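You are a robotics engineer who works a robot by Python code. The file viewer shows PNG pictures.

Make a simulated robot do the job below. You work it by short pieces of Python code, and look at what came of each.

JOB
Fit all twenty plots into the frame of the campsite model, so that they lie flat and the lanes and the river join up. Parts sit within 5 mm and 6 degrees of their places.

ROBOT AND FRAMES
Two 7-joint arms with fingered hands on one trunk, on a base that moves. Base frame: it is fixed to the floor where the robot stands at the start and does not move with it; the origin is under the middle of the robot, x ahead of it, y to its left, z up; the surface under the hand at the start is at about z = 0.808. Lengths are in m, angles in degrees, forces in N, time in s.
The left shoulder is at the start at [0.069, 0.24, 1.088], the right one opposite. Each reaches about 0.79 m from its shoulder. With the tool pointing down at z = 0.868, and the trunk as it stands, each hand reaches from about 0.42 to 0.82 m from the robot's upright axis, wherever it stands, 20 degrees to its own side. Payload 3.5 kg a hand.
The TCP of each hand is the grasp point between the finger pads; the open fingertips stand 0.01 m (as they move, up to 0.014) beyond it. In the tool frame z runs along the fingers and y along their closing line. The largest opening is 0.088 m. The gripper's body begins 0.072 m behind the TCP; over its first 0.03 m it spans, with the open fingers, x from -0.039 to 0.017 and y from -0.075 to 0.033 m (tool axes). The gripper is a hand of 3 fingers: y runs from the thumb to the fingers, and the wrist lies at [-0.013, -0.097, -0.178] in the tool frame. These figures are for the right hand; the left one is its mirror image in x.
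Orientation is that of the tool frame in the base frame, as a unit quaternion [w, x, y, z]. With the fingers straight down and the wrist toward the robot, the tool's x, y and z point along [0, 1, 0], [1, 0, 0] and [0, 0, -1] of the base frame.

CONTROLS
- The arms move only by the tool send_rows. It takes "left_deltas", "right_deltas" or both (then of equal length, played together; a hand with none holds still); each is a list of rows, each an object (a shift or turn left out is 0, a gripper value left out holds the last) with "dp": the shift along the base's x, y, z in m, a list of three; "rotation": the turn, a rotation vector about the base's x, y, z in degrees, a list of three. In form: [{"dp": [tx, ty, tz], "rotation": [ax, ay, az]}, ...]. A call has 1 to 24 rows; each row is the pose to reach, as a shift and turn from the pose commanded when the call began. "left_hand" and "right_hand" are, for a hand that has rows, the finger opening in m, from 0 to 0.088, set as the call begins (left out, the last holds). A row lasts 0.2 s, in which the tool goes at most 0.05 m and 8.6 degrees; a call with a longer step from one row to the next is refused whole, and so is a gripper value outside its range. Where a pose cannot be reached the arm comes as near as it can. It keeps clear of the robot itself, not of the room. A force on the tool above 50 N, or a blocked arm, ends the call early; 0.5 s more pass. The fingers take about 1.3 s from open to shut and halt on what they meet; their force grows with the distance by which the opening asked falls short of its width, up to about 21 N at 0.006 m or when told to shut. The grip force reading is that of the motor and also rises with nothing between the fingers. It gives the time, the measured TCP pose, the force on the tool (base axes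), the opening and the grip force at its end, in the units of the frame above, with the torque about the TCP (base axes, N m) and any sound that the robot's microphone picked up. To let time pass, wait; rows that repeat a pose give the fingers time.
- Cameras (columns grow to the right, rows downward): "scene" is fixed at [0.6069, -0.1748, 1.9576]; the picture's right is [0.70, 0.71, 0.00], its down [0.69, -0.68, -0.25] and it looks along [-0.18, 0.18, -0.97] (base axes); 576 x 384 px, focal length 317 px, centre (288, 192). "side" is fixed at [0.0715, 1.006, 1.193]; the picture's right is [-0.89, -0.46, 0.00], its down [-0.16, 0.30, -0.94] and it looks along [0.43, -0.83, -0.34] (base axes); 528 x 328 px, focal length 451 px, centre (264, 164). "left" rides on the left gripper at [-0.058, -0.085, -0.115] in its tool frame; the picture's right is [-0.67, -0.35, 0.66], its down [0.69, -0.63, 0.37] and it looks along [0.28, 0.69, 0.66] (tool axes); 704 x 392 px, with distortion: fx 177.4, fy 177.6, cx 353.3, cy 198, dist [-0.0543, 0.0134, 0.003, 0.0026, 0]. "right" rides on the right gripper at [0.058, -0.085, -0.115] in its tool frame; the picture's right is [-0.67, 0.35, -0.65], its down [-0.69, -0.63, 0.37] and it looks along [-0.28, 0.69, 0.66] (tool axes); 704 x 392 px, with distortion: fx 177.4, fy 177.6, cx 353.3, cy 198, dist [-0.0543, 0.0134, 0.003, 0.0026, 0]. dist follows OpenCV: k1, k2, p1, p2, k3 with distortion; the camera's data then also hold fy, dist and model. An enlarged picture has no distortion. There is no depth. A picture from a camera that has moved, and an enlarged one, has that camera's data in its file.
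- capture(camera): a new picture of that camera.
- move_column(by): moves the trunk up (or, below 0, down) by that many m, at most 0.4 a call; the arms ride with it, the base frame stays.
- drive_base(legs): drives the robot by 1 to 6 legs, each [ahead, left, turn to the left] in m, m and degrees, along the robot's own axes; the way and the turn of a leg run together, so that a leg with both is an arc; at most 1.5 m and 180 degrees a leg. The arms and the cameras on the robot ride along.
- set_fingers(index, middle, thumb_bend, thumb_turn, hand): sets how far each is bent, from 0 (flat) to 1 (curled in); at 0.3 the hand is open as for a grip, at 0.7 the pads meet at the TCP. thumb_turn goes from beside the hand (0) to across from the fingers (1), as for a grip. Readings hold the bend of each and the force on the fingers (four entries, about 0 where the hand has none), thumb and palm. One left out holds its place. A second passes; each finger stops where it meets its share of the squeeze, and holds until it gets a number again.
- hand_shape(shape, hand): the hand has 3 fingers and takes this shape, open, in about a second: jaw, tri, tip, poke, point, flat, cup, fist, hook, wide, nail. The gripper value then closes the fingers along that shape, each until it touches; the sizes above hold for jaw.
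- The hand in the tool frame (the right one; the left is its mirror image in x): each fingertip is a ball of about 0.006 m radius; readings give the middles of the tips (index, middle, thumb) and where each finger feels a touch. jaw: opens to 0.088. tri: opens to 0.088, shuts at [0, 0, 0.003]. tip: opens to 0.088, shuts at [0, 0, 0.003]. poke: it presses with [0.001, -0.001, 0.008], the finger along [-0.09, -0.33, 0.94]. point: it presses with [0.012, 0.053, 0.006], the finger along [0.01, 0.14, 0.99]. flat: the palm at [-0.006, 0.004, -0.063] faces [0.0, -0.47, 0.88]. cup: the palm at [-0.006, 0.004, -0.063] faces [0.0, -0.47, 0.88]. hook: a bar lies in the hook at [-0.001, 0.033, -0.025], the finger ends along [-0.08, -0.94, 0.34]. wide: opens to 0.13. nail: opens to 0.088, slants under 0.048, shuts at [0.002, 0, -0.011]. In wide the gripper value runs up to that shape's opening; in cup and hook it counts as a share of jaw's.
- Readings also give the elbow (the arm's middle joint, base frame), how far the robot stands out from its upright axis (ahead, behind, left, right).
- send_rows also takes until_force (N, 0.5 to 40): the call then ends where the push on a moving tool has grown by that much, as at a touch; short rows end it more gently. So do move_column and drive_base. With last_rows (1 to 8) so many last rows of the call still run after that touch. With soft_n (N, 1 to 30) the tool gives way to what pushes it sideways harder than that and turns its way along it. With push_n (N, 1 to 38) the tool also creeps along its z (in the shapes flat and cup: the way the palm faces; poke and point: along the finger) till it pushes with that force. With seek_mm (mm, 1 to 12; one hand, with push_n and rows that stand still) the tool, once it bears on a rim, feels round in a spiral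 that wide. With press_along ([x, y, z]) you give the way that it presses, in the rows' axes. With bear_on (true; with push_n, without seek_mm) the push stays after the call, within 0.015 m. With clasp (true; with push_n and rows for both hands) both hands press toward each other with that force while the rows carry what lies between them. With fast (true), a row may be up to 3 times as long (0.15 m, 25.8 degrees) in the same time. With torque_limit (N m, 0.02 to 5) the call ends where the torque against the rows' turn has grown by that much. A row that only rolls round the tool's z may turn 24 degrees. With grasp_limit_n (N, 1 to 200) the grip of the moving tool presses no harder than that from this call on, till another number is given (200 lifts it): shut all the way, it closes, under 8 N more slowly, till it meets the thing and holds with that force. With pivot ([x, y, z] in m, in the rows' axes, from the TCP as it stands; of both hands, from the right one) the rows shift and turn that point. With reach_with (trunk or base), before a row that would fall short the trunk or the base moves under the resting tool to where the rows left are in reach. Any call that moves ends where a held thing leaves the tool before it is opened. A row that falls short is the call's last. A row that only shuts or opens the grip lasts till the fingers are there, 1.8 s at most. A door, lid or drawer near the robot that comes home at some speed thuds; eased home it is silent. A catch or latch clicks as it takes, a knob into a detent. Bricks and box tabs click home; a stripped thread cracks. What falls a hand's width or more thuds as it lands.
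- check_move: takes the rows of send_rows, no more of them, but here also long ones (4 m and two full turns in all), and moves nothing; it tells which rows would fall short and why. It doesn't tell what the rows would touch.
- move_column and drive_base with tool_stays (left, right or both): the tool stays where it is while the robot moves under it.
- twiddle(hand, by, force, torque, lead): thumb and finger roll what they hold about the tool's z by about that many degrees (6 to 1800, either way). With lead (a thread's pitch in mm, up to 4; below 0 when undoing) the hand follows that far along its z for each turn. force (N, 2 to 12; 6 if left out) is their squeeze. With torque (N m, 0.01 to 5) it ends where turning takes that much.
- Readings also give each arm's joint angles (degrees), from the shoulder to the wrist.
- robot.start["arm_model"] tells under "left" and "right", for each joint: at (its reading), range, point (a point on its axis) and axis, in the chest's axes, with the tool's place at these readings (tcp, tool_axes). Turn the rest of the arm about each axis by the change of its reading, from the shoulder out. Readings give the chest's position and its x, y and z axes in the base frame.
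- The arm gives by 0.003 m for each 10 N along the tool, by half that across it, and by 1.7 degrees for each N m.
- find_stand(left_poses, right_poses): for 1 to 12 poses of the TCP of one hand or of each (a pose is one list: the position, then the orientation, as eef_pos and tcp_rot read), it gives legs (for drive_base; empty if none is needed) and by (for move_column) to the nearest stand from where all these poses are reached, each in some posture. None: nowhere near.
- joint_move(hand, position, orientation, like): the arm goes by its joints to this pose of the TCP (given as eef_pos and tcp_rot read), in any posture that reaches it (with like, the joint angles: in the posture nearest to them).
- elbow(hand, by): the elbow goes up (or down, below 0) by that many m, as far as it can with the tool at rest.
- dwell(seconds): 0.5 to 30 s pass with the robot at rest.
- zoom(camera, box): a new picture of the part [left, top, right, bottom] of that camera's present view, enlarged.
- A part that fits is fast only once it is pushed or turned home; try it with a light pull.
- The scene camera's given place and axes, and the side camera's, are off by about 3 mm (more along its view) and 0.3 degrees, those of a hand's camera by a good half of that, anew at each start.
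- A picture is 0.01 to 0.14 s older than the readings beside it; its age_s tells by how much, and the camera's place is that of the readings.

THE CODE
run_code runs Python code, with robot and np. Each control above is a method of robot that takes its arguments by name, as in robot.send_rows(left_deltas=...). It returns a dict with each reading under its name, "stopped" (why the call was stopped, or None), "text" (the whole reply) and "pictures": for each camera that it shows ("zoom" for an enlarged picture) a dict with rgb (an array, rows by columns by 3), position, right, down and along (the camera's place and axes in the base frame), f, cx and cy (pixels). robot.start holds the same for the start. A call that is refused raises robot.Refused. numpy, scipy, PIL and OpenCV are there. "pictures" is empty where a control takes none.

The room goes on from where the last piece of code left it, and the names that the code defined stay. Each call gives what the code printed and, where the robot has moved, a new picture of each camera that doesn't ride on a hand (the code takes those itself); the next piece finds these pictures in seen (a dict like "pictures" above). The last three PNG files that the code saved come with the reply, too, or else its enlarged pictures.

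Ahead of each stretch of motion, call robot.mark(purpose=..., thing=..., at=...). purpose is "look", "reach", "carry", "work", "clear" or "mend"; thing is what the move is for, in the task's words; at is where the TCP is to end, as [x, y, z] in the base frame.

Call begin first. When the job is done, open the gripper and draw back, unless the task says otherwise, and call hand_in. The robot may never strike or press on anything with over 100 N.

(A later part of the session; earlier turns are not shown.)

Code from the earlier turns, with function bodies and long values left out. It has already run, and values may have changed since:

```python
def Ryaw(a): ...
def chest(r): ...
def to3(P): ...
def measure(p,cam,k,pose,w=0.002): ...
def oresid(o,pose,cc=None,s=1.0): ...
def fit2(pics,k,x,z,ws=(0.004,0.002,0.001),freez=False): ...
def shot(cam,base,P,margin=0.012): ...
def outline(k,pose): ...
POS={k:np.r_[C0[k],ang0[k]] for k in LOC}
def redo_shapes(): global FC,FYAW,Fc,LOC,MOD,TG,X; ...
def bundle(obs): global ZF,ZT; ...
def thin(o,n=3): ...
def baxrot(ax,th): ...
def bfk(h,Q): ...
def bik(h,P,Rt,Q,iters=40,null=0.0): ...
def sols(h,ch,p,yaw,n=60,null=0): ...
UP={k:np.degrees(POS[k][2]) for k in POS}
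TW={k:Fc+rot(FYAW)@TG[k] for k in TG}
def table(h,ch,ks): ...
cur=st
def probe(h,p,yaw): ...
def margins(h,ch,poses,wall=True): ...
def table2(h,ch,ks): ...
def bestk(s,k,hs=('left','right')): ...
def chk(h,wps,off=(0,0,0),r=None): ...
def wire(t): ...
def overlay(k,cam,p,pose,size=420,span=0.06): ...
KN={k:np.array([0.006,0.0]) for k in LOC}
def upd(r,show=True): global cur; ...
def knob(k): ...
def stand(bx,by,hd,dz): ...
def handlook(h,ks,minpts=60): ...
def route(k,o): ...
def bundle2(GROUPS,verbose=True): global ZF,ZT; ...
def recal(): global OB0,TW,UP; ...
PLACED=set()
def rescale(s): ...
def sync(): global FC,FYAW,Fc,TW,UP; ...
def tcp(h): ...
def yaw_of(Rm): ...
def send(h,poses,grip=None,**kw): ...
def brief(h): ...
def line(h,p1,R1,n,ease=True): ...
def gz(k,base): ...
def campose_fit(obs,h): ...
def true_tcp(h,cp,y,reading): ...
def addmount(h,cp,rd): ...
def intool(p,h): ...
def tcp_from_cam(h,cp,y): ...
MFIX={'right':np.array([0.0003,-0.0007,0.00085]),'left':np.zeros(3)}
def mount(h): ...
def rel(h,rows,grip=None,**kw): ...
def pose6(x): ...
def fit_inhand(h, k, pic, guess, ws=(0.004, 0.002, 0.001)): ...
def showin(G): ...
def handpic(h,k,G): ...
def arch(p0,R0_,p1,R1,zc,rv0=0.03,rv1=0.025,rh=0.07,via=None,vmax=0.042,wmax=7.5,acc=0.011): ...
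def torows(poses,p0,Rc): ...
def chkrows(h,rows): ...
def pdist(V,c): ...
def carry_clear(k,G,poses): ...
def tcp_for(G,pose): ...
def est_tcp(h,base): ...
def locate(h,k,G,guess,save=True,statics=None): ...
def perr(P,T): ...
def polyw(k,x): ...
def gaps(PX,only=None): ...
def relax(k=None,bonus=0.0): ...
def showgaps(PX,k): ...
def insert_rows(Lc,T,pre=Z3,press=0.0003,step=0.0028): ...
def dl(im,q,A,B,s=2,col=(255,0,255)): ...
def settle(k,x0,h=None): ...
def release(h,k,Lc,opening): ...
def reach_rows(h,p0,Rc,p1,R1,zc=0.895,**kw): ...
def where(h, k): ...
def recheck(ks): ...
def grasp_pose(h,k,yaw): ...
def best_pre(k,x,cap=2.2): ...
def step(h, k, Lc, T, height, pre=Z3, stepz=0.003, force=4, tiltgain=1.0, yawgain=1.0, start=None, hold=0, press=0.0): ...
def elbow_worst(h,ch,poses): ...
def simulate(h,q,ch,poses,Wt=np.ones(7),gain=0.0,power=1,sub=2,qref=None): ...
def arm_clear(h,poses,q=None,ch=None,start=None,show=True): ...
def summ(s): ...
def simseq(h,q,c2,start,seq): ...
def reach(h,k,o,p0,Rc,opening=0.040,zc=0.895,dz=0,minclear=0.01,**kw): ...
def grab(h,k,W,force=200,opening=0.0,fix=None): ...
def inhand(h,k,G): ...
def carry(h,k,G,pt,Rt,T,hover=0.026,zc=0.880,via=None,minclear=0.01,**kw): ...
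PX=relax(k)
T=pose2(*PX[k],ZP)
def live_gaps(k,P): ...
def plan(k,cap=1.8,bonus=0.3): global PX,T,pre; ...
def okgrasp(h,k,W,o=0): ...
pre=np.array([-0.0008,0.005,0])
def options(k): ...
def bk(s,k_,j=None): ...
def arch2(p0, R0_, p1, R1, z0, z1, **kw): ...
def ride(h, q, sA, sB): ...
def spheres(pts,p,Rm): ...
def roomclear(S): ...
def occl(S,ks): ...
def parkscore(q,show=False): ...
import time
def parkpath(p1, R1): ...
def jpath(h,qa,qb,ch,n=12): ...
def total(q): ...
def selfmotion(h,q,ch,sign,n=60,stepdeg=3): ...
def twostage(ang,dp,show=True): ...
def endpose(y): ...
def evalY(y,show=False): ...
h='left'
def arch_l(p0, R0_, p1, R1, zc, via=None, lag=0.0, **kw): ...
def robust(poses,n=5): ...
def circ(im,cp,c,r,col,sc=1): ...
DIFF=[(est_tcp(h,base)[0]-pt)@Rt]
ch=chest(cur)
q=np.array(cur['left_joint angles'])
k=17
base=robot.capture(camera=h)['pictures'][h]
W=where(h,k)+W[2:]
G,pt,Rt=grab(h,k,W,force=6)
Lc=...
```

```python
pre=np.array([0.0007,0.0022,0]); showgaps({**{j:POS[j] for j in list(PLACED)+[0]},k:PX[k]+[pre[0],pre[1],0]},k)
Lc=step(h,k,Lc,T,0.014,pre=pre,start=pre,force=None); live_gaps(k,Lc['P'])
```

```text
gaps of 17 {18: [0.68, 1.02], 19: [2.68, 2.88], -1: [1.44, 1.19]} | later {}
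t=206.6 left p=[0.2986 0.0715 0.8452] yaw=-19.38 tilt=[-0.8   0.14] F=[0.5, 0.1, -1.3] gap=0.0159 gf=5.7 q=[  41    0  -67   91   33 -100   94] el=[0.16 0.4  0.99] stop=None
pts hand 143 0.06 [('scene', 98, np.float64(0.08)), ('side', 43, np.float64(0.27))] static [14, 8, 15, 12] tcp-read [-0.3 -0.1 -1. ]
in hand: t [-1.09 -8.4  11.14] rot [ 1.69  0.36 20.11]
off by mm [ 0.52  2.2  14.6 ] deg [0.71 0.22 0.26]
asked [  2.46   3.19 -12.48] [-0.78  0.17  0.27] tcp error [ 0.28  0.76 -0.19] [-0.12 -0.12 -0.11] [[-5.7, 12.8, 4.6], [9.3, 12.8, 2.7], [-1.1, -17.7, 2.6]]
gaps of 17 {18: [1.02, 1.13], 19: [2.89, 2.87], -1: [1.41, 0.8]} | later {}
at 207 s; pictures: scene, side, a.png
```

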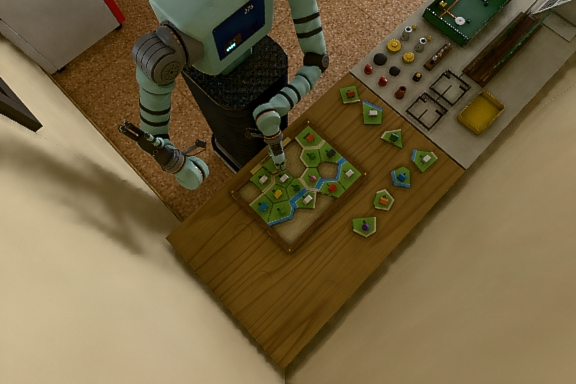

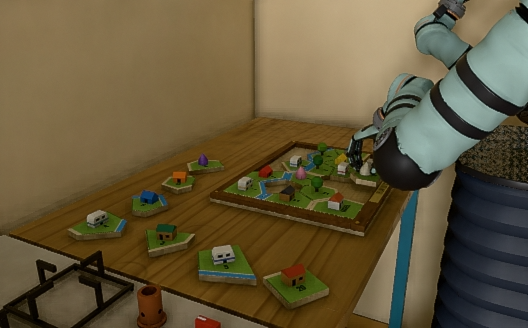

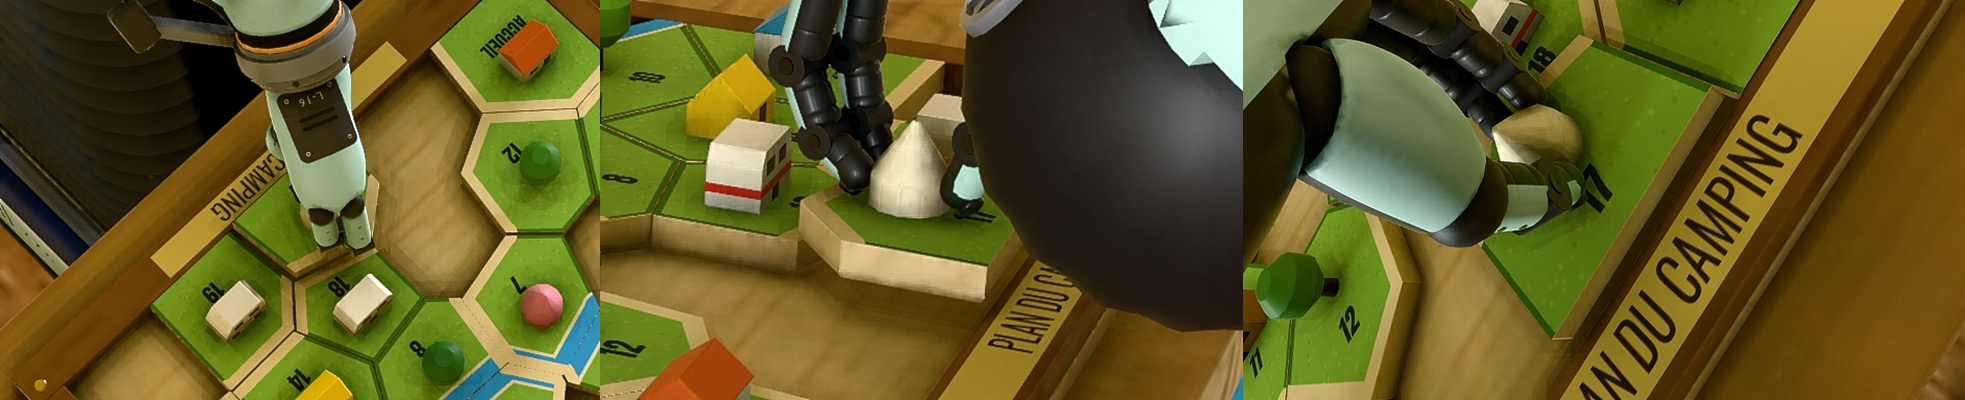

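```python
Lc=step(h,k,Lc,T,0.0,pre=np.array([0,-0.0002,0]),stepz=0.0025,tiltgain=0); live_gaps(k,Lc['P'])
```

```text
t=208.2 left p=[0.2983 0.0672 0.8318] yaw=-19.28 tilt=[-0.8   0.14] F=[0.4, 0.4, 1.2] gap=0.0162 gf=5.5 q=[ 41   0 -69  89  31 -97  94] el=[0.16 0.4  0.99] stop=None
pts hand 150 0.04 [('scene', 98, np.float64(0.07)), ('side', 119, np.float64(0.06))] static [19, 14, 8, 15] tcp-read [-0.9  0.1 -0.7]
in hand: t [ 0.05 -8.25 11.41] rot [ 0.69  0.63 18.28]
off by mm [ 0.05 -0.47  0.16] deg [-0.04  0.57 -1.27]
asked [ -0.52  -2.44 -14.6 ] [-0.   -0.   -0.26] tcp error [-0.47 -1.25  0.45] [ 0.19 -0.07  0.55] [[-6.1, 13.3, 3.8], [9.3, 12.8, 2.7], [0.1, -18.4, 2.6]]
gaps of 17 {18: [0.12, 1.62], 19: [-0.29, 1.01], -1: [-0.22, 1.33]} | later {}
at 208 s; pictures: scene, side, a.png
```

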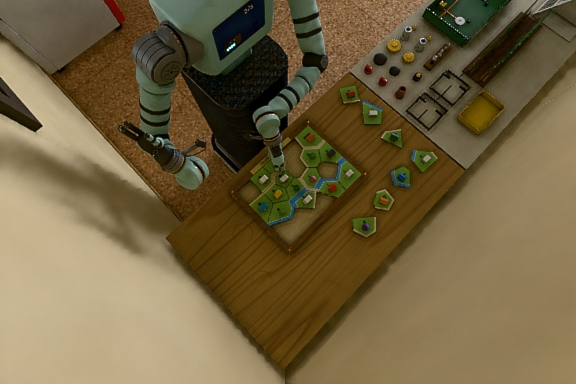

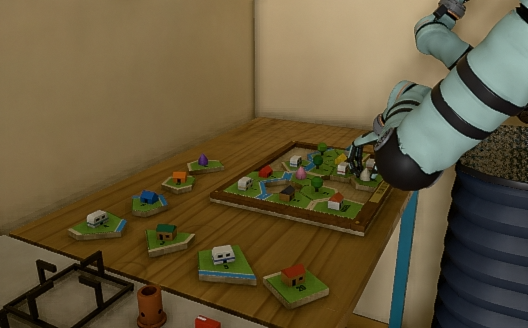

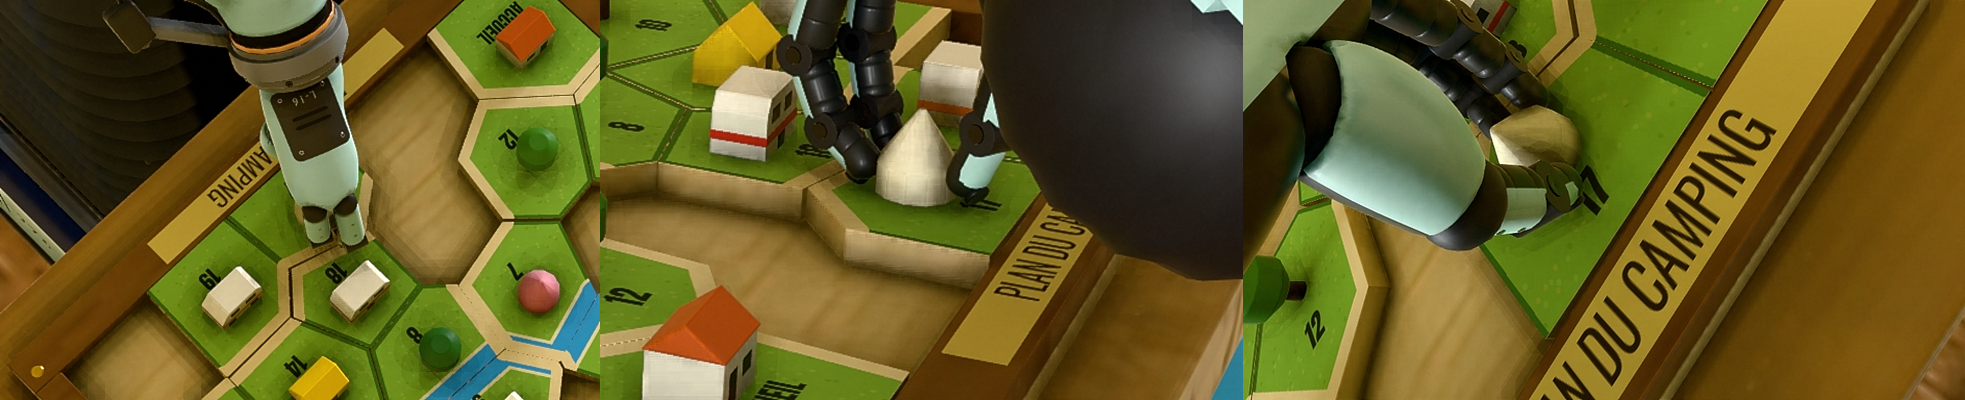

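```python
def later(k,P,show):
    x=np.r_[P[1][:2],np.arctan2(P[0][1,0],P[0][0,0])]; old=POS[k].copy(); POS[k]=x; PLACED.add(k)
    try:
        X=relax()
        for j in show: showgaps(X,j)
    finally: POS[k]=old; PLACED.discard(k)
recheck([19,18]); later(k,Lc['P'],[13,16])
```

```text
19 moved [ 0.01 -0.32 -0.2 ] 220 0.05  off nominal [-0.23 -0.37  0.23]
18 moved [ 0.29 -0.07 -0.29] 138 0.05  off nominal [0.77 0.45 0.2 ]
gaps of 13 {7: [0.91, 0.75], 8: [1.25, 0.63], 12: [0.74, 0.81], 18: [0.81, 0.75], 17: [1.63, 0.77]} | later {16: [0.7, 0.64]}
gaps of 16 {0: [0.9, 0.78], 12: [0.93, 0.86], 17: [1.86, 0.9], -1: [0.59, 0.57]} | later {13: [0.7, 0.64]}
at 208 s; pictures: 1205_zoom.png, 1206_zoom.png
```

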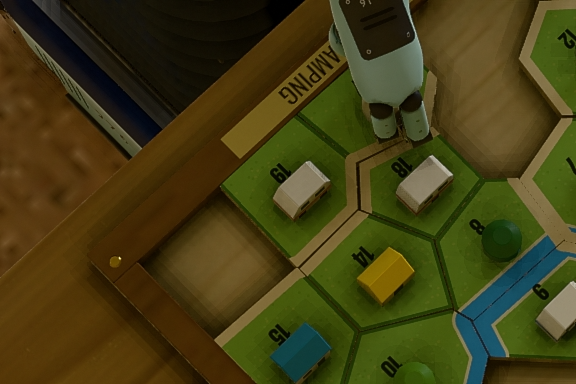

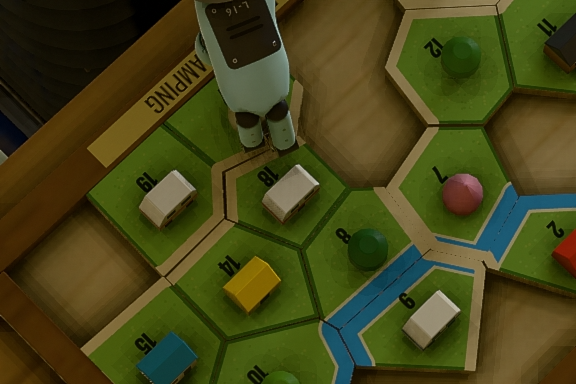

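```python
release(h,k,Lc,0.039)
print({j:(options(j),round(UP[j])) for j in (6,3,4,13,16,5,20)})
t0=time.time()
for s in ((0,0.21,0,-0.02),(0,0.17,0,-0.02),(0,0.13,0,0.0),(0,0.13,0,0.05)):
    tb=table2('left',stand(*s),[6,3,4,13,5,20])
    print(s,{kk:v.round().astype(int).tolist() for kk,v in tb.items() if v.min()>-12},round(time.time()-t0))
```

```text
t=209.5 left p=[0.2983 0.0671 0.8314] yaw=-19.28 tilt=[-0.77  0.3 ] F=[-1.0, -0.1, -0.1] gap=0.0392 gf=0.0 q=[ 41   0 -69  89  31 -97  94] el=[0.16 0.4  0.99] stop=None
shift on release [-0.14 -0.21  0.03] 106 0.05 off target [-0.09 -0.68 -1.24]
gaps of 17 {18: [0.54, 1.74], 19: [-0.09, 1.0], -1: [-0.25, 1.26]} | later {}
{6: ([0, -90, 90], -88), 3: ([0, -90, 90], -73), 4: ([0, -90, 90], -4), 13: ([0, -90, 90], -66), 16: ([-60, -30, 0, 30, 60], -40), 5: ([0, -90, 90], -45), 20: ([0, -90, 90], -32)}
(0, 0.21, 0, -0.02) {(6, 0): [27, 23], (3, 0): [30, 30], (4, 0): [30, 21], (13, 0): [30, 1], (5, -90): [11, 6], (20, -90): [13, 19]} 0
(0, 0.17, 0, -0.02) {(6, 0): [25, 18], (3, 0): [30, 30], (4, 0): [30, 30], (13, 0): [30, 3], (5, 0): [18, 12], (5, -90): [8, 22], (20, -90): [15, 25]} 0
(0, 0.13, 0, 0.0) {(6, 0): [4, 16], (6, 90): [30, 0], (3, 0): [30, 30], (4, 0): [30, 30], (13, 0): [30, 11], (5, 0): [26, 20], (5, -90): [8, 30], (20, 0): [5, 3], (20, -90): [15, 30]} 0
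(0, 0.13, 0, 0.05) {(3, 0): [30, 30], (4, 0): [30, 30], (13, 0): [13, 20], (5, 0): [30, 14], (5, -90): [16, 22], (20, 0): [13, 9], (20, -90): [24, 30]} 0
at 210 s; pictures: scene, side, 1208_zoom.png
```

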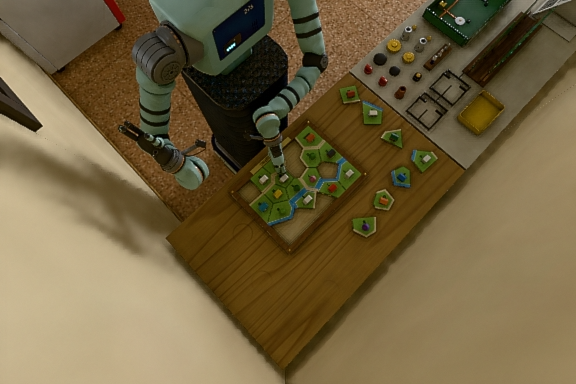

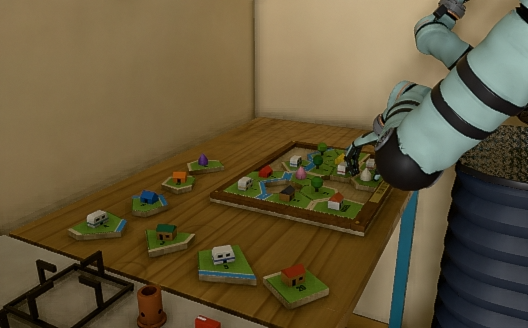

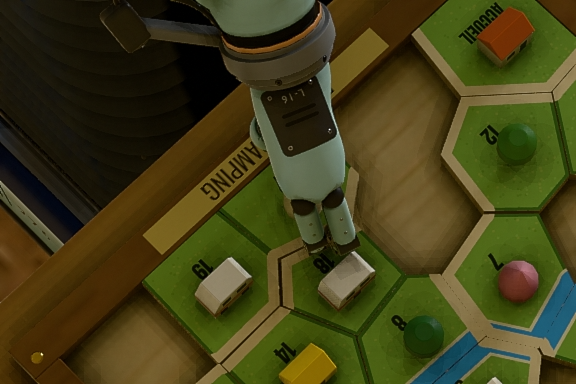

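```python
ch=chest(cur); q=np.array(cur['left_joint angles']); st=(Lc['pt'],Lc['Rt'])
sB=(-0.0605,0.2082,0.13)
def raise_el(q,ch,by):
    if by==0: return q
    z0=(ch[0]+ch[1]@bfk('left',q[None])[2][0,3])[2]
    for qq,el,e in selfmotion('left',q,ch,np.sign(by),80,2):
        if abs(el[2]-z0)>=abs(by): break
    return qq
def trial(pm,yw,sC,up,seq):
    P=arch(*st,np.array(pm),Ryaw(yw),0.9); print('--',pm,yw,sC,up,len(P)); _,_,q1=arm_clear(h,P,q=q,ch=ch,start=st)
    q1=raise_el(q1,ch,up); q2,pts,s2,err=ride(h,q1,sB,sC); print('ride',q2.round().astype(int),pts[3].round(2),s2[0].round(3),round(err,4))
    return simseq(h,q2,stand(sC[0],sC[1],0,sC[2]),s2,seq)
for up in (0,0.1):
    trial((0.48,0.38,1.05),-60,(0,0.17,-0.02),up,[(6,0,'both'),(3,0,'both'),(4,0,'both'),(5,0,'both')])
```

```text
-- (0.48, 0.38, 1.05) -60 (0, 0.17, -0.02) 0 15
arm: table 0.138 wall 0.487 knobs 0.138 joints 22 end [ 53  44 -26  89 106 -96   8] [0.21 0.61 1.12]
ride [ 57  53 -21 106 108 -97  18] [0.3  0.6  0.96] [0.537 0.339 0.908] 0.0
6 0 pick  arm: table 0.099 wall 0.803 knobs 0.086 joints 39 end [  75   33  -22   41  116 -109  -42] [0.38 0.49 0.98]
6 0 place arm: table 0.100 wall 0.584 knobs 0.071 joints 17 end [  74   36  -65  125   81 -131  138] [0.37 0.49 0.97]
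3 0 pick  arm: table 0.076 wall 0.584 knobs 0.076 joints 13 end [ 41  58 -12  91 121 -99 -21] [0.24 0.64 0.94]
3 0 place arm: table 0.080 wall 0.483 knobs 0.091 joints 28 end [  82   18  -63   94   72 -118  122] [0.39 0.39 0.97]
4 0 pick  arm: table 0.113 wall 0.483 knobs 0.097 joints 40 end [ 60  55 -34  77  74 -75  43] [0.31 0.6  0.97]
4 0 place arm: table 0.116 wall 0.394 knobs 0.093 joints 25 end [  89    2  -65   75   70 -113  121] [0.38 0.3  0.99]
5 0 pick  arm: table 0.117 wall 0.394 knobs 0.091 joints 6 end [  2  70  10 127 102 -75   7] [0.09 0.69 0.96]
5 0 place arm: table 0.135 wall 0.315 knobs 0.107 joints 5 end [  99  -14  -68   49   69 -101  115] [0.34 0.22 1.02]
-- (0.48, 0.38, 1.05) -60 (0, 0.17, -0.02) 0.1 15
arm: table 0.138 wall 0.487 knobs 0.138 joints 22 end [ 53  44 -26  89 106 -96   8] [0.21 0.61 1.12]
ride [ 77  72 -56 107 113 -65   7] [0.3  0.64 1.07] [0.537 0.339 0.908] 0.0
6 0 pick  arm: table 0.150 wall 0.808 knobs 0.115 joints 24 end [ 81  42 -54  42 138 -94 -50] [0.38 0.51 1.02]
6 0 place arm: table 0.157 wall 0.584 knobs 0.103 joints 17 end [  97   41  -88  125   80 -107  144] [0.4  0.48 1.08]
3 0 pick  arm: table 0.151 wall 0.584 knobs 0.110 joints 12 end [ 67  81 -63  92 139 -63 -44] [0.25 0.67 1.07]
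3 0 place arm: table 0.158 wall 0.483 knobs 0.107 joints 22 end [105  23 -90  94  81 -93 130] [0.41 0.38 1.09]
4 0 pick  arm: table 0.153 wall 0.483 knobs 0.114 joints 40 end [ 83  67 -79  77  86 -50  49] [0.32 0.61 1.07]
4 0 place arm: table 0.160 wall 0.394 knobs 0.108 joints 30 end [109   7 -90  75  85 -92 127] [0.39 0.29 1.09]
5 0 pick  arm: table 0.153 wall 0.394 knobs 0.115 joints 4 end [ 79 109 -93 130 103 -25  -8] [0.14 0.69 1.16]
5 0 place arm: table 0.160 wall 0.315 knobs 0.107 joints 3 end [111 -11 -88  50  87 -89 118] [0.34 0.21 1.07]
at 210 s; pictures: none, as the robot has not moved
```

```python
import io,contextlib
def quiet(f,*a,**kw):
    with contextlib.redirect_stdout(io.StringIO()): return f(*a,**kw)
for s in ((0,0.15,0,-0.01),(0,0.13,0,0.02),(0,0.10,0,0.05),(0,0.07,0,0.06),(0,0.10,0,0.08),(0,0.07,0,0.1)):
    tb=table2('left',stand(*s),[6,13,16,5,20])
    print(s,{kk:v.round().astype(int).tolist() for kk,v in tb.items() if v.min()>-12})
sC=(0,0.17,-0.02)
q3,s3=quiet(trial,(0.48,0.38,1.05),-60,sC,0,[(6,0,'both'),(3,0,'both'),(4,0,'both')])
for sD in ((0,0.10,0.05),(0,0.12,0.04)):
    P=arch(*s3,np.array([0.58,0.2,0.90]),Ryaw(-40),0.9); _,_,q4=arm_clear(h,P,q=q3,ch=stand(sC[0],sC[1],0,sC[2]),start=s3)
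    q5,pts,s5,err=ride(h,q4,sC,sD); print('ride',sD,q5.round(),s5[0].round(2),err)
    simseq(h,q5,stand(sD[0],sD[1],0,sD[2]),s5,[(13,0,'both'),(16,0,'both'),(5,0,'both'),(20,0,'both')])
```

```text
(0, 0.15, 0, -0.01) {(6, 0): [17, 17], (13, 0): [30, 7], (16, 0): [30, 0], (5, 0): [22, 16], (5, -90): [8, 26], (20, 0): [1, 5], (20, -90): [15, 29]}
(0, 0.13, 0, 0.02) {(13, 0): [30, 15], (16, 0): [30, 5], (16, 30): [30, -8], (5, 0): [28, 18], (5, -90): [11, 27], (20, 0): [7, 5], (20, -90): [19, 30]}
(0, 0.1, 0, 0.05) {(13, 0): [12, 17], (16, 0): [22, 4], (16, 30): [30, 4], (5, 0): [30, 21], (5, -90): [14, 30], (20, 0): [17, 9], (20, -90): [21, 30]}
(0, 0.07, 0, 0.06) {(16, 0): [21, 2], (16, 30): [30, 8], (5, 0): [30, 26], (5, -90): [14, 30], (20, 0): [23, 8], (20, -90): [20, 30]}
(0, 0.1, 0, 0.08) {(16, 30): [15, 12], (5, 0): [30, 17], (5, -90): [20, 23], (20, 0): [21, 11], (20, -90): [26, 30]}
(0, 0.07, 0, 0.1) {(6, 90): [30, 4], (16, 30): [3, 17], (5, 0): [30, 21], (5, -90): [24, 25], (20, 0): [30, 17], (20, -90): [27, 30]}
arm: table 0.127 wall 0.394 knobs 0.093 joints 25 end [ 75  38 -44  97  84 -91  51] [0.37 0.51 0.99]
ride (0, 0.1, 0.05) [ 72.  35. -45.  89.  84. -87.  45.] [0.58 0.13 0.97] 1.4627679328464106e-10
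13 0 pick  arm: table 0.150 wall 0.586 knobs 0.114 joints 23 end [ 73  23 -32  25 104 -77 -45] [0.36 0.37 1.05]
13 0 place arm: table 0.099 wall 0.504 knobs 0.080 joints 12 end [  55   27  -72  127   67 -138  144] [0.3  0.41 0.96]
16 0 pick  arm: table 0.100 wall 0.504 knobs 0.082 joints 13 end [ 76  13 -44  31  80 -56  -3] [0.36 0.31 1.05]
16 0 place arm: table 0.120 wall 0.541 knobs 0.090 joints 0 end [  58   33  -84  140   75 -148  166] [0.3  0.43 0.98]
5 0 pick  arm: table 0.122 wall 0.542 knobs 0.093 joints 0 end [ 27  96 -51 109 124 -28 -39] [0.12 0.63 1.16]
5 0 place arm: table 0.160 wall 0.315 knobs 0.107 joints 14 end [ 81  -4 -72  61  59 -96 113] [0.33 0.22 1.04]
20 0 pick  arm: table 0.151 wall 0.315 knobs 0.114 joints 0 end [  85  116 -132  130    8   -2   63] [0.06 0.63 1.23]
20 0 place arm: table 0.149 wall 0.315 knobs 0.107 joints 0 end [  77   -8  -84   95   80 -136  163] [0.31 0.21 1.02]
arm: table 0.127 wall 0.394 knobs 0.093 joints 25 end [ 75  38 -44  97  84 -91  51] [0.37 0.51 0.99]
ride (0, 0.12, 0.04) [ 73.  36. -45.  90.  84. -87.  46.] [0.58 0.15 0.96] 1.0536413990987798e-10
13 0 pick  arm: table 0.150 wall 0.605 knobs 0.114 joints 31 end [ 72  24 -34  33 102 -77 -38] [0.36 0.39 1.03]
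13 0 place arm: table 0.107 wall 0.504 knobs 0.092 joints 12 end [  61   24  -75  126   74 -141  152] [0.32 0.41 0.97]
16 0 pick  arm: table 0.110 wall 0.504 knobs 0.096 joints 11 end [ 77  12 -44  33  78 -57   1] [0.36 0.32 1.04]
16 0 place arm: table 0.140 wall 0.542 knobs 0.106 joints 0 end [  70   29  -90  139   84 -148  172] [0.34 0.42 1.01]
5 0 pick  arm: table 0.150 wall 0.542 knobs 0.125 joints 0 end [ 41 100 -66 114 120 -23 -39] [0.13 0.65 1.17]
5 0 place arm: table 0.160 wall 0.315 knobs 0.107 joints 12 end [ 87  -7 -76  57  64 -94 110] [0.33 0.21 1.06]
20 0 pick  arm: table 0.151 wall 0.315 knobs 0.114 joints 0 end [  77  117 -122  135    9   -7   60] [0.06 0.64 1.23]
20 0 place arm: table 0.158 wall 0.315 knobs 0.111 joints 0 end [  81  -11  -83   91   82 -134  157] [0.31 0.21 1.02]
at 210 s; pictures: none, as the robot has not moved
```

```python
def ride2(h,q,sA,sB_,keep=(1,1,0)):
    cA=stand(sA[0],sA[1],0,sA[2]); p,Rm,_,_=bfk(h,np.array(q,float)[None]); p=cA[0]+cA[1]@p[0]; Rm=cA[1]@Rm[0]; Q=np.array(q,float)[None]; lo=9
    for s in np.linspace(0,1,14)[1:]:
        d=(np.array(sB_)-sA)*s; c=stand(sA[0]+d[0],sA[1]+d[1],0,sA[2]+d[2]); Q,err,pts=bik(h,(c[1].T@(p+d*keep-c[0]))[None],(c[1].T@Rm)[None],Q,iters=4)
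        lo=min(lo,(pts[0,3]@c[1].T+c[0])[2])
    return Q[0],pts[0]@c[1].T+c[0],(p+d*keep,Rm),err[0],lo
for pm,yw in (((0.47,0.38,0.915),-60),((0.50,0.40,0.915),-60),((0.50,0.38,0.915),-50)):
    P=arch(*st,np.array(pm),Ryaw(yw),0.9); print('--',pm,yw,len(P),chkrows(h,torows(P,*st))); _,_,q1=arm_clear(h,P,q=q,ch=ch,start=st)
    q2,pts,s2,err,lo=ride2(h,q1,sB,sC); print('ride',q2.round().astype(int),pts[3].round(2),s2[0].round(3),round(err,4),lo)
    simseq(h,q2,stand(sC[0],sC[1],0,sC[2]),s2,[(6,0,'both'),(3,0,'both'),(4,0,'both')])
```

```text
-- (0.47, 0.38, 0.915) -60 14 OK
arm: table 0.138 wall 0.487 knobs 0.137 joints 22 end [ 48  47 -44  85  98 -67  -9] [0.19 0.62 1.1 ]
ride [ 66  66 -37 108 112 -80  14] [0.3  0.63 1.03] [0.528 0.339 0.923] 0.0 1.02835649139172
6 0 pick  arm: table 0.138 wall 0.808 knobs 0.103 joints 33 end [  77   38  -38   42  127 -101  -45] [0.38 0.5  1.  ]
6 0 place arm: table 0.141 wall 0.584 knobs 0.103 joints 17 end [  85   40  -76  125   81 -119  141] [0.39 0.49 1.02]
3 0 pick  arm: table 0.151 wall 0.584 knobs 0.110 joints 13 end [ 51  73 -37  91 130 -76 -33] [0.24 0.67 1.01]
3 0 place arm: table 0.155 wall 0.483 knobs 0.107 joints 27 end [  93   22  -77   94   77 -106  127] [0.4  0.39 1.03]
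4 0 pick  arm: table 0.153 wall 0.483 knobs 0.114 joints 40 end [ 70  63 -56  77  81 -62  47] [0.31 0.61 1.03]
4 0 place arm: table 0.160 wall 0.394 knobs 0.108 joints 29 end [  99    6  -77   75   78 -104  125] [0.39 0.3  1.04]
-- (0.5, 0.4, 0.915) -60 15 OK
arm: table 0.138 wall 0.487 knobs 0.138 joints 22 end [ 50  45 -43  75 102 -69 -16] [0.2  0.61 1.11]
ride [ 67  64 -36 100 115 -82   8] [0.3  0.62 1.03] [0.558 0.359 0.923] 0.0 1.0265172943373972
6 0 pick  arm: table 0.138 wall 0.809 knobs 0.103 joints 33 end [  77   38  -38   42  127 -101  -45] [0.38 0.5  1.  ]
6 0 place arm: table 0.140 wall 0.584 knobs 0.103 joints 17 end [  85   40  -76  125   81 -119  141] [0.39 0.49 1.02]
3 0 pick  arm: table 0.150 wall 0.584 knobs 0.110 joints 13 end [ 50  73 -37  91 130 -77 -33] [0.24 0.67 1.01]
3 0 place arm: table 0.153 wall 0.483 knobs 0.107 joints 27 end [  93   22  -76   94   77 -106  127] [0.4  0.39 1.03]
4 0 pick  arm: table 0.153 wall 0.483 knobs 0.114 joints 40 end [ 70  63 -55  77  80 -62  47] [0.31 0.61 1.03]
4 0 place arm: table 0.160 wall 0.394 knobs 0.108 joints 29 end [  98    6  -77   75   78 -104  125] [0.39 0.3  1.04]
-- (0.5, 0.38, 0.915) -50 14 OK
arm: table 0.138 wall 0.487 knobs 0.137 joints 22 end [ 49  44 -43  81  90 -66   1] [0.2  0.61 1.1 ]
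ride [ 67  62 -36 105 105 -82  24] [0.31 0.62 1.02] [0.558 0.339 0.923] 0.0 1.0200930416450393
6 0 pick  arm: table 0.134 wall 0.800 knobs 0.099 joints 35 end [  77   37  -35   42  125 -102  -45] [0.38 0.5  1.  ]
6 0 place arm: table 0.137 wall 0.584 knobs 0.102 joints 17 end [  83   39  -74  125   81 -121  141] [0.38 0.49 1.01]
3 0 pick  arm: table 0.137 wall 0.584 knobs 0.110 joints 13 end [ 48  71 -32  91 128 -80 -31] [0.24 0.66 1.  ]
3 0 place arm: table 0.141 wall 0.483 knobs 0.107 joints 27 end [  91   21  -74   94   76 -109  126] [0.4  0.39 1.02]
4 0 pick  arm: table 0.153 wall 0.483 knobs 0.114 joints 40 end [ 68  62 -51  77  79 -64  46] [0.31 0.61 1.02]
4 0 place arm: table 0.158 wall 0.394 knobs 0.108 joints 28 end [  97    5  -75   75   77 -106  124] [0.39 0.3  1.03]
at 210 s; pictures: scene, side
```

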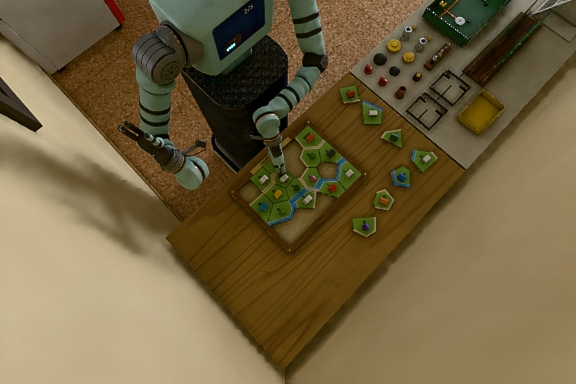

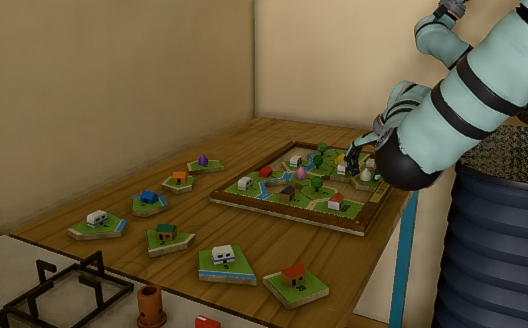

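```python
k=6; pg,Rg=grasp_pose(h,k,UP[k])
P=arch(*st,np.array([0.52,0.405,0.915]),Ryaw(-62),0.905); rows=torows(P,*st); c=chkrows(h,rows); print(len(rows),c); cl,_,_=arm_clear(h,P,start=st)
if c=='OK' and cl>0.03:
    robot.mark(purpose='reach',thing='plot 6',at=[float(v) for v in pg])
    rel(h,rows)
    recheck([17,18,19])
    upd(robot.drive_base(legs=[[0.056,-0.038,0]]),False); brief(h); print(cur['robot x, y, heading'],cur['stopped'],cur['right_elbow'])
```

```text
15 OK
arm: table 0.138 wall 0.487 knobs 0.138 joints 22 end [ 53  41 -41  67 105 -73 -23] [0.21 0.59 1.11]
t=212.9 left p=[0.5206 0.4052 0.9141] yaw=-62.34 tilt=[-0.19  0.31] F=[0.0, 0.3, 0.2] gap=0.0397 gf=0.0 q=[ 53  42 -41  67 106 -73 -23] el=[0.22 0.59 1.11] stop=None
17 moved [-0.05  0.05  0.25] 209 0.1  off nominal [ 0.11 -0.92 -0.83]
18 moved [ 0.01  0.01 -0.04] 174 0.05  off nominal [0.78 0.46 0.16]
19 moved [ 0.   -0.15 -0.09] 220 0.06  off nominal [-0.23 -0.52  0.15]
t=214.5 left p=[0.5783 0.3672 0.9118] yaw=-62.12 tilt=[-0.08  0.33] F=[-0.4, 0.8, 1.2] gap=0.0397 gf=0.1 q=[ 52  42 -41  67 105 -73 -23] el=[0.27 0.55 1.11] stop=None
[-0.0019, 0.1723, 0.1] None [0.0342, -0.2262, 0.9689]
at 215 s; pictures: scene, side, 1216_zoom.png, 1217_zoom.png, 1218_zoom.png
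```

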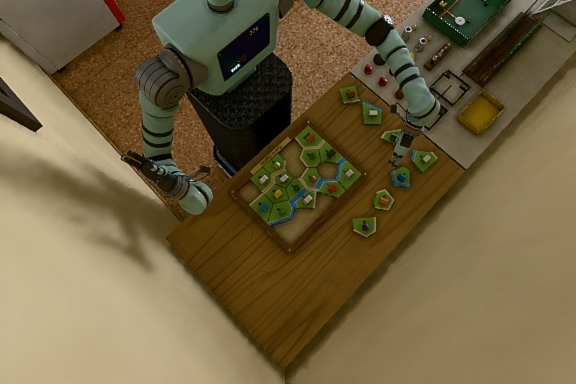

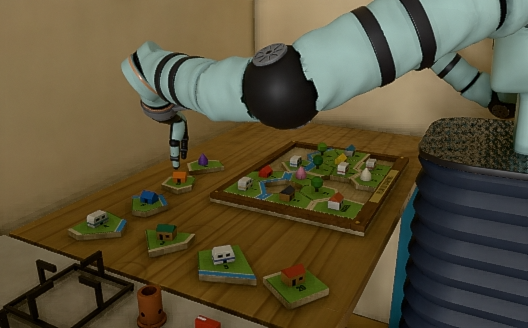

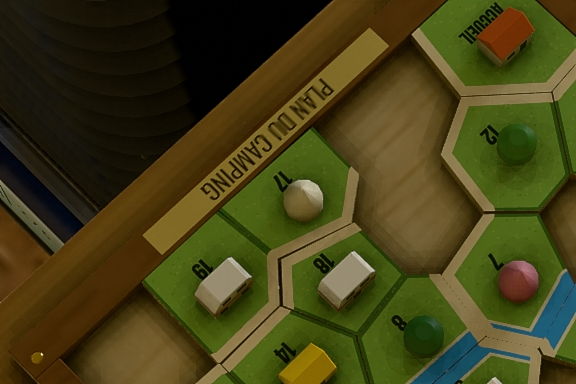

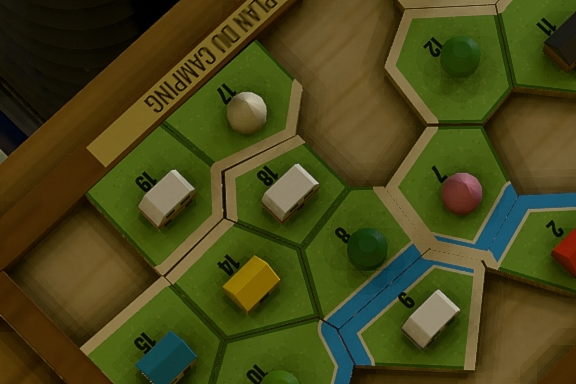

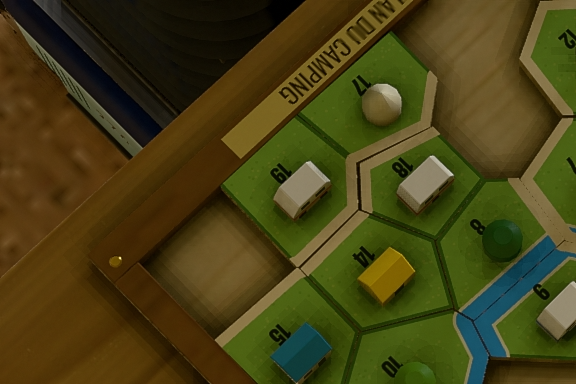

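```python
upd(robot.move_column(by=-0.15,tool_stays='left'),False); brief(h); brief('right'); print(cur['chest position'],cur['trunk travel left (down, up)'],cur['robot x, y, heading'],stand(-0.002,0.172,0.1,-0.02)[0])
base=robot.capture(camera=h)['pictures'][h]
pt,Rt=where(h,k); print('read',tcp(h)[0],'vision',pt)
```

```text
t=217.4 left p=[0.5773 0.3681 0.9147] yaw=-62.34 tilt=[-0.17  0.2 ] F=[0.6, 1.4, -0.7] gap=0.0397 gf=0.0 q=[ 68  61 -36  93 117 -86   3] el=[0.31 0.61 1.02] stop=None
t=217.4 right p=[ 0.2065 -0.2345  1.1539] yaw=-160.46 tilt=[-166.93  -59.02] F=[0.1, 0.5, 0.4] gap=0.0386 gf=0.1 q=[  5  19  30 138  20  88 -10] el=[ 0.06 -0.18  0.78] stop=None
[0.0427, 0.1704, 1.0738] [-0.156, 0.299] [-0.0022, 0.1725, 0.1] [0.04239993 0.17207749 1.07438   ]
seen [(6, 105), (4, 149), (13, 85)] knob foot in tool [ 72.2  33.6 103.4] yaw diff 25.24
read [0.5773 0.3681 0.9147] vision [0.5768534  0.3683722  0.91487982]
at 217 s; pictures: scene, side, b.png
```

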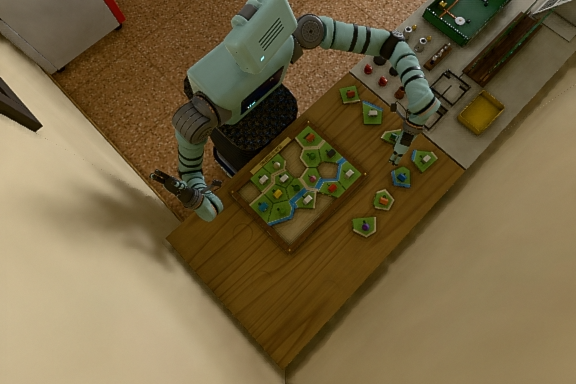

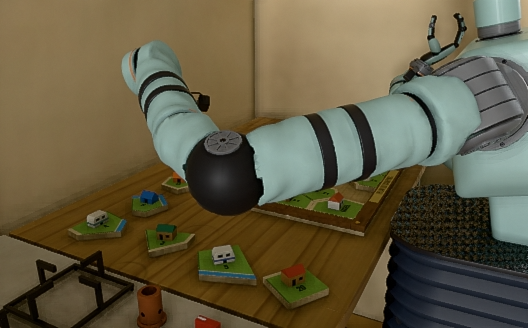

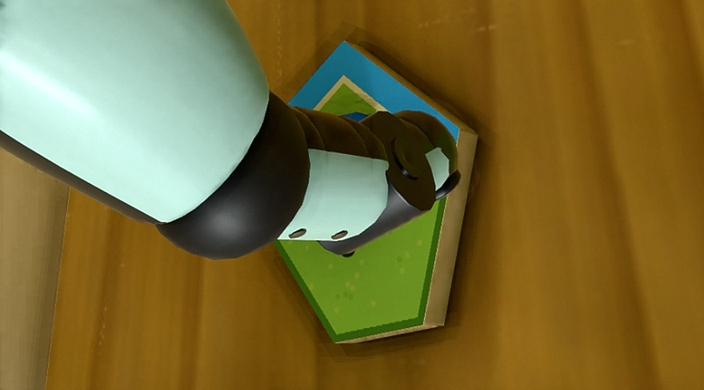

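```python
_,_,pts,_=bfk('right',np.array(cur['right_joint angles'])[None]); ch=chest(cur); print('right arm clearance',np.round(roomclear(spheres(pts[0]@ch[1].T+ch[0],*tcp('right'))),3))
W=reach(h,k,0,pt,Rt,opening=None,zc=0.89)
if W: print(okgrasp(h,k,W)); recheck([1,11,12,7,2])
```

```text
right arm clearance [0.033 0.146 0.047]
arm: table 0.137 wall 0.809 knobs 0.102 joints 34 end [  78   38  -37   43  126 -101  -44] [0.38 0.5  1.  ]
t=219.6 left p=[0.6555 0.3684 0.8226] yaw=-87.37 tilt=[0.34 0.24] F=[-0.3, 1.0, -1.0] gap=0.0397 gf=0.0 q=[  78   37  -37   42  125 -102  -44] el=[0.38 0.5  1.  ] stop=None
seen [(6, 105), (13, 78), (1, 235)] knob foot in tool [ 2.2 -2.8  9.8] yaw diff 0.15
tcp off plan [-0.06 -1.34 -0.95]
True
1 moved [-0.01  0.   -0.01] 264 0.06  off nominal [-0.02  0.41 -0.04]
11 moved [ 0.   -0.    0.01] 238 0.05  off nominal [-0.25  0.49 -0.05]
12 moved [ 0.  0. -0.] 202 0.07  off nominal [-0.11  0.24 -0.02]
7 moved [-0.  0. -0.] 181 0.06  off nominal [ 0.79 -0.77  0.63]
2 moved [-0.  0. -0.] 220 0.09  off nominal [-0.11  0.19 -0.57]
at 220 s; pictures: scene, side, b.png
```

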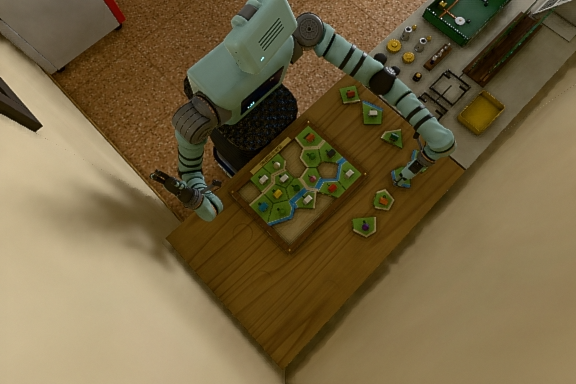

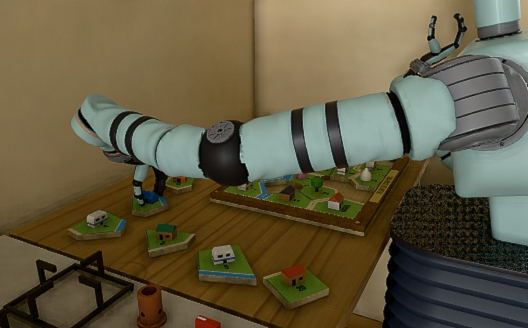

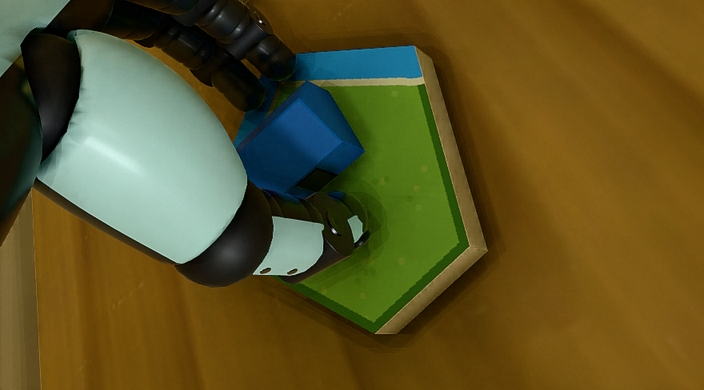

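```python
plan(k); G,pt,Rt=grab(h,k,W,force=6)
if cur[h+'_finger forces'][4]>1.5: Lc=carry(h,k,G,pt,Rt,(T[0],T[1]+pre),hover=0.026)
```

```text
gaps of 6 {1: [0.8, 0.78], 2: [0.61, 1.1], 7: [1.39, 1.85], 12: [0.62, 0.84], 11: [1.0, 1.0]} | later {}
pre [0. 0. 0.] clearance 0.61
t=220.7 left p=[0.6555 0.3684 0.8228] yaw=-87.37 tilt=[0.34 0.24] F=[-0.5, -1.1, 1.1] gap=0.0172 gf=1.4 q=[  78   37  -37   42  125 -102  -44] el=[0.37 0.5  1.  ] stop=None
[[-0.0052, 0.0148, 0.0033], [0.0093, 0.0151, 0.0035], [-0.0001, -0.0166, 0.0036]] [[-0.0043, 0.0099, 0.003], [0.0077, 0.0122, 0.0065], [-0.0001, -0.0113, 0.0019]] [0.5, 3.0, 0.0, 0.1, 2.1, 0.0]
in hand: t [ 2.19 -8.8   9.87] rot [ 0.28 -0.18 -0.15]
in hand: t [ 2.3  -8.52 10.49] rot [ 0.18 -0.17 -0.01]
128 0.029
18 rows, clearance (np.float64(0.013), 11) OK
arm: table 0.140 wall 0.579 knobs 0.105 joints 19 end [  84   38  -74  124   82 -120  140] [0.38 0.49 1.01]
t=224.8 left p=[0.4517 0.1953 0.8559] yaw=-0.24 tilt=[0.   0.16] F=[-0.6, 0.5, -1.0] gap=0.0165 gf=6.1 q=[  88   40  -73  125   86 -121  141] el=[0.39 0.5  1.04] stop=None
pts hand 126 0.04 [('scene', 80, np.float64(0.07)), ('side', 128, np.float64(0.06))] static [7, 2, 11, 9] tcp-read [ 0.1  0.7 -0.5]
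in hand: t [ 1.91 -8.1  10.47] rot [-1.68  0.04  0.92]
off by mm [ 0.9   1.79 25.47] deg [-1.64  0.08  0.63]
tcp off plan [ 0.46  2.09 -0.53] [[-4.9, 12.7, 2.9], [9.1, 14.1, 4.4], [0.2, -15.8, 2.5]] [3.7, 2.7, 0.0, 0.1, 6.5, 0.0]
at 225 s; pictures: scene, side, b.png, a.png
```

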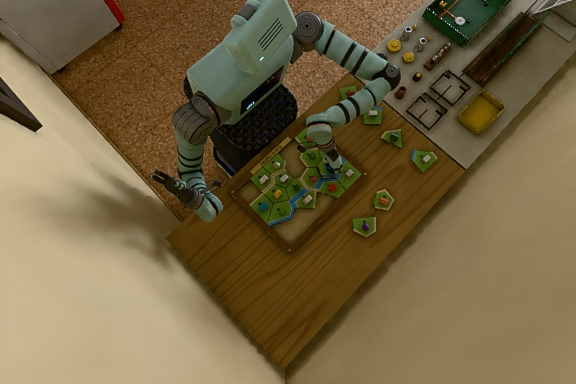

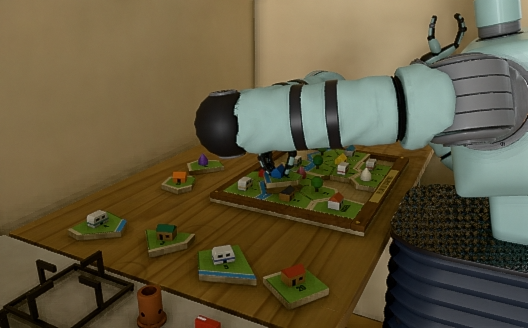

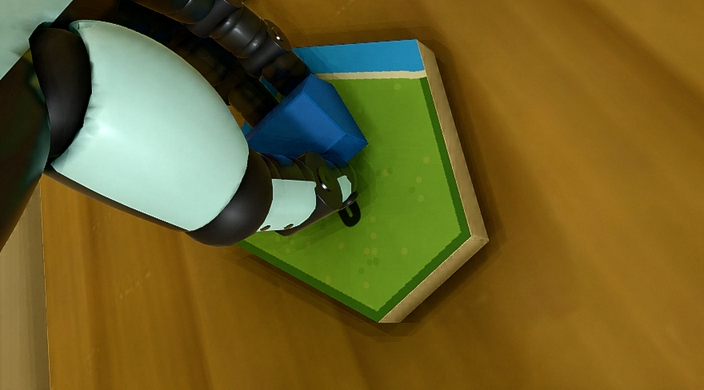

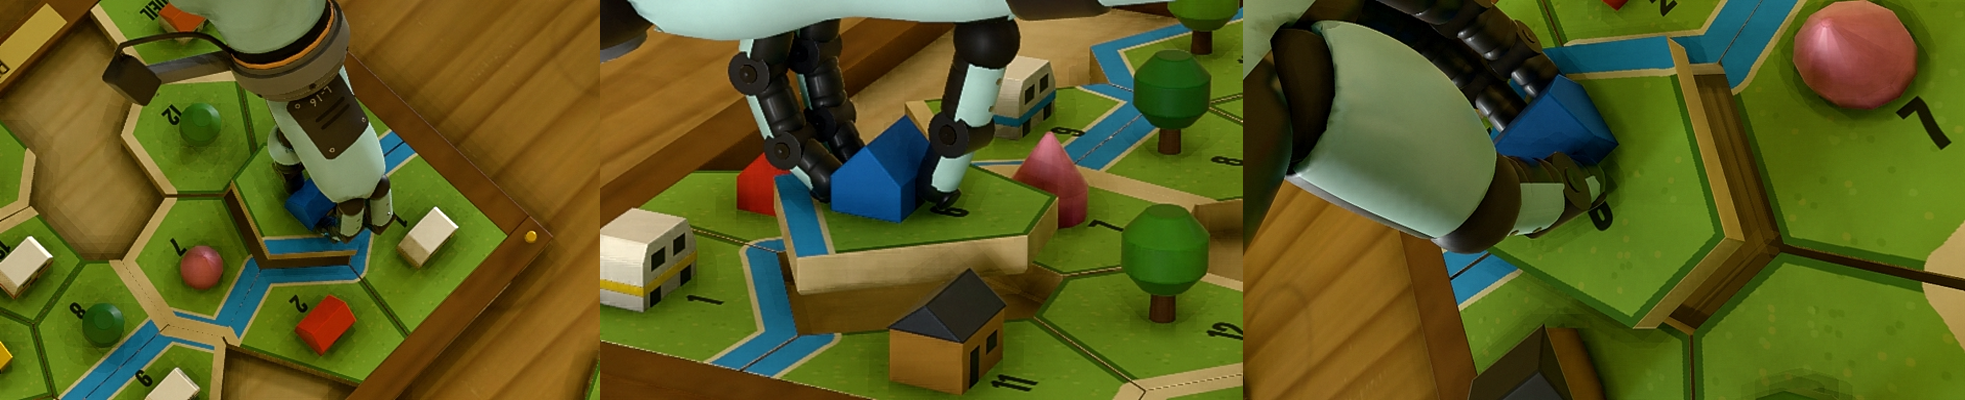

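```python
Lc=step(h,k,Lc,T,0.014,pre=pre,start=pre,force=None); live_gaps(k,Lc['P'])
```

```text
t=226.0 left p=[0.4511 0.1924 0.8441] yaw=-0.81 tilt=[1.46 0.15] F=[1.2, 0.4, 0.2] gap=0.0168 gf=6.6 q=[  88   38  -74  124   85 -122  141] el=[0.39 0.49 1.03] stop=None
pts hand 128 0.03 [('scene', 81, np.float64(0.06)), ('side', 127, np.float64(0.07))] static [7, 2, 11, 9] tcp-read [ 0.2  0.1 -0.7]
in hand: t [ 1.74 -8.24 10.35] rot [-1.54 -0.13  0.36]
off by mm [ 0.17 -1.04 14.33] deg [-0.05 -0.03 -0.44]
asked [ -0.94  -2.18 -11.52] [ 1.64 -0.08 -0.63] tcp error [ 0.34 -0.81  0.19] [-0.18  0.13  0.12] [[-4.9, 12.7, 2.9], [9.1, 14.1, 4.4], [0.2, -15.8, 2.5]]
gaps of 6 {1: [1.42, 0.93], 2: [-0.03, 0.06], 7: [0.29, 1.14], 12: [0.54, 1.0], 11: [1.72, 2.23]} | later {}
at 226 s; pictures: scene, side, a.png
```

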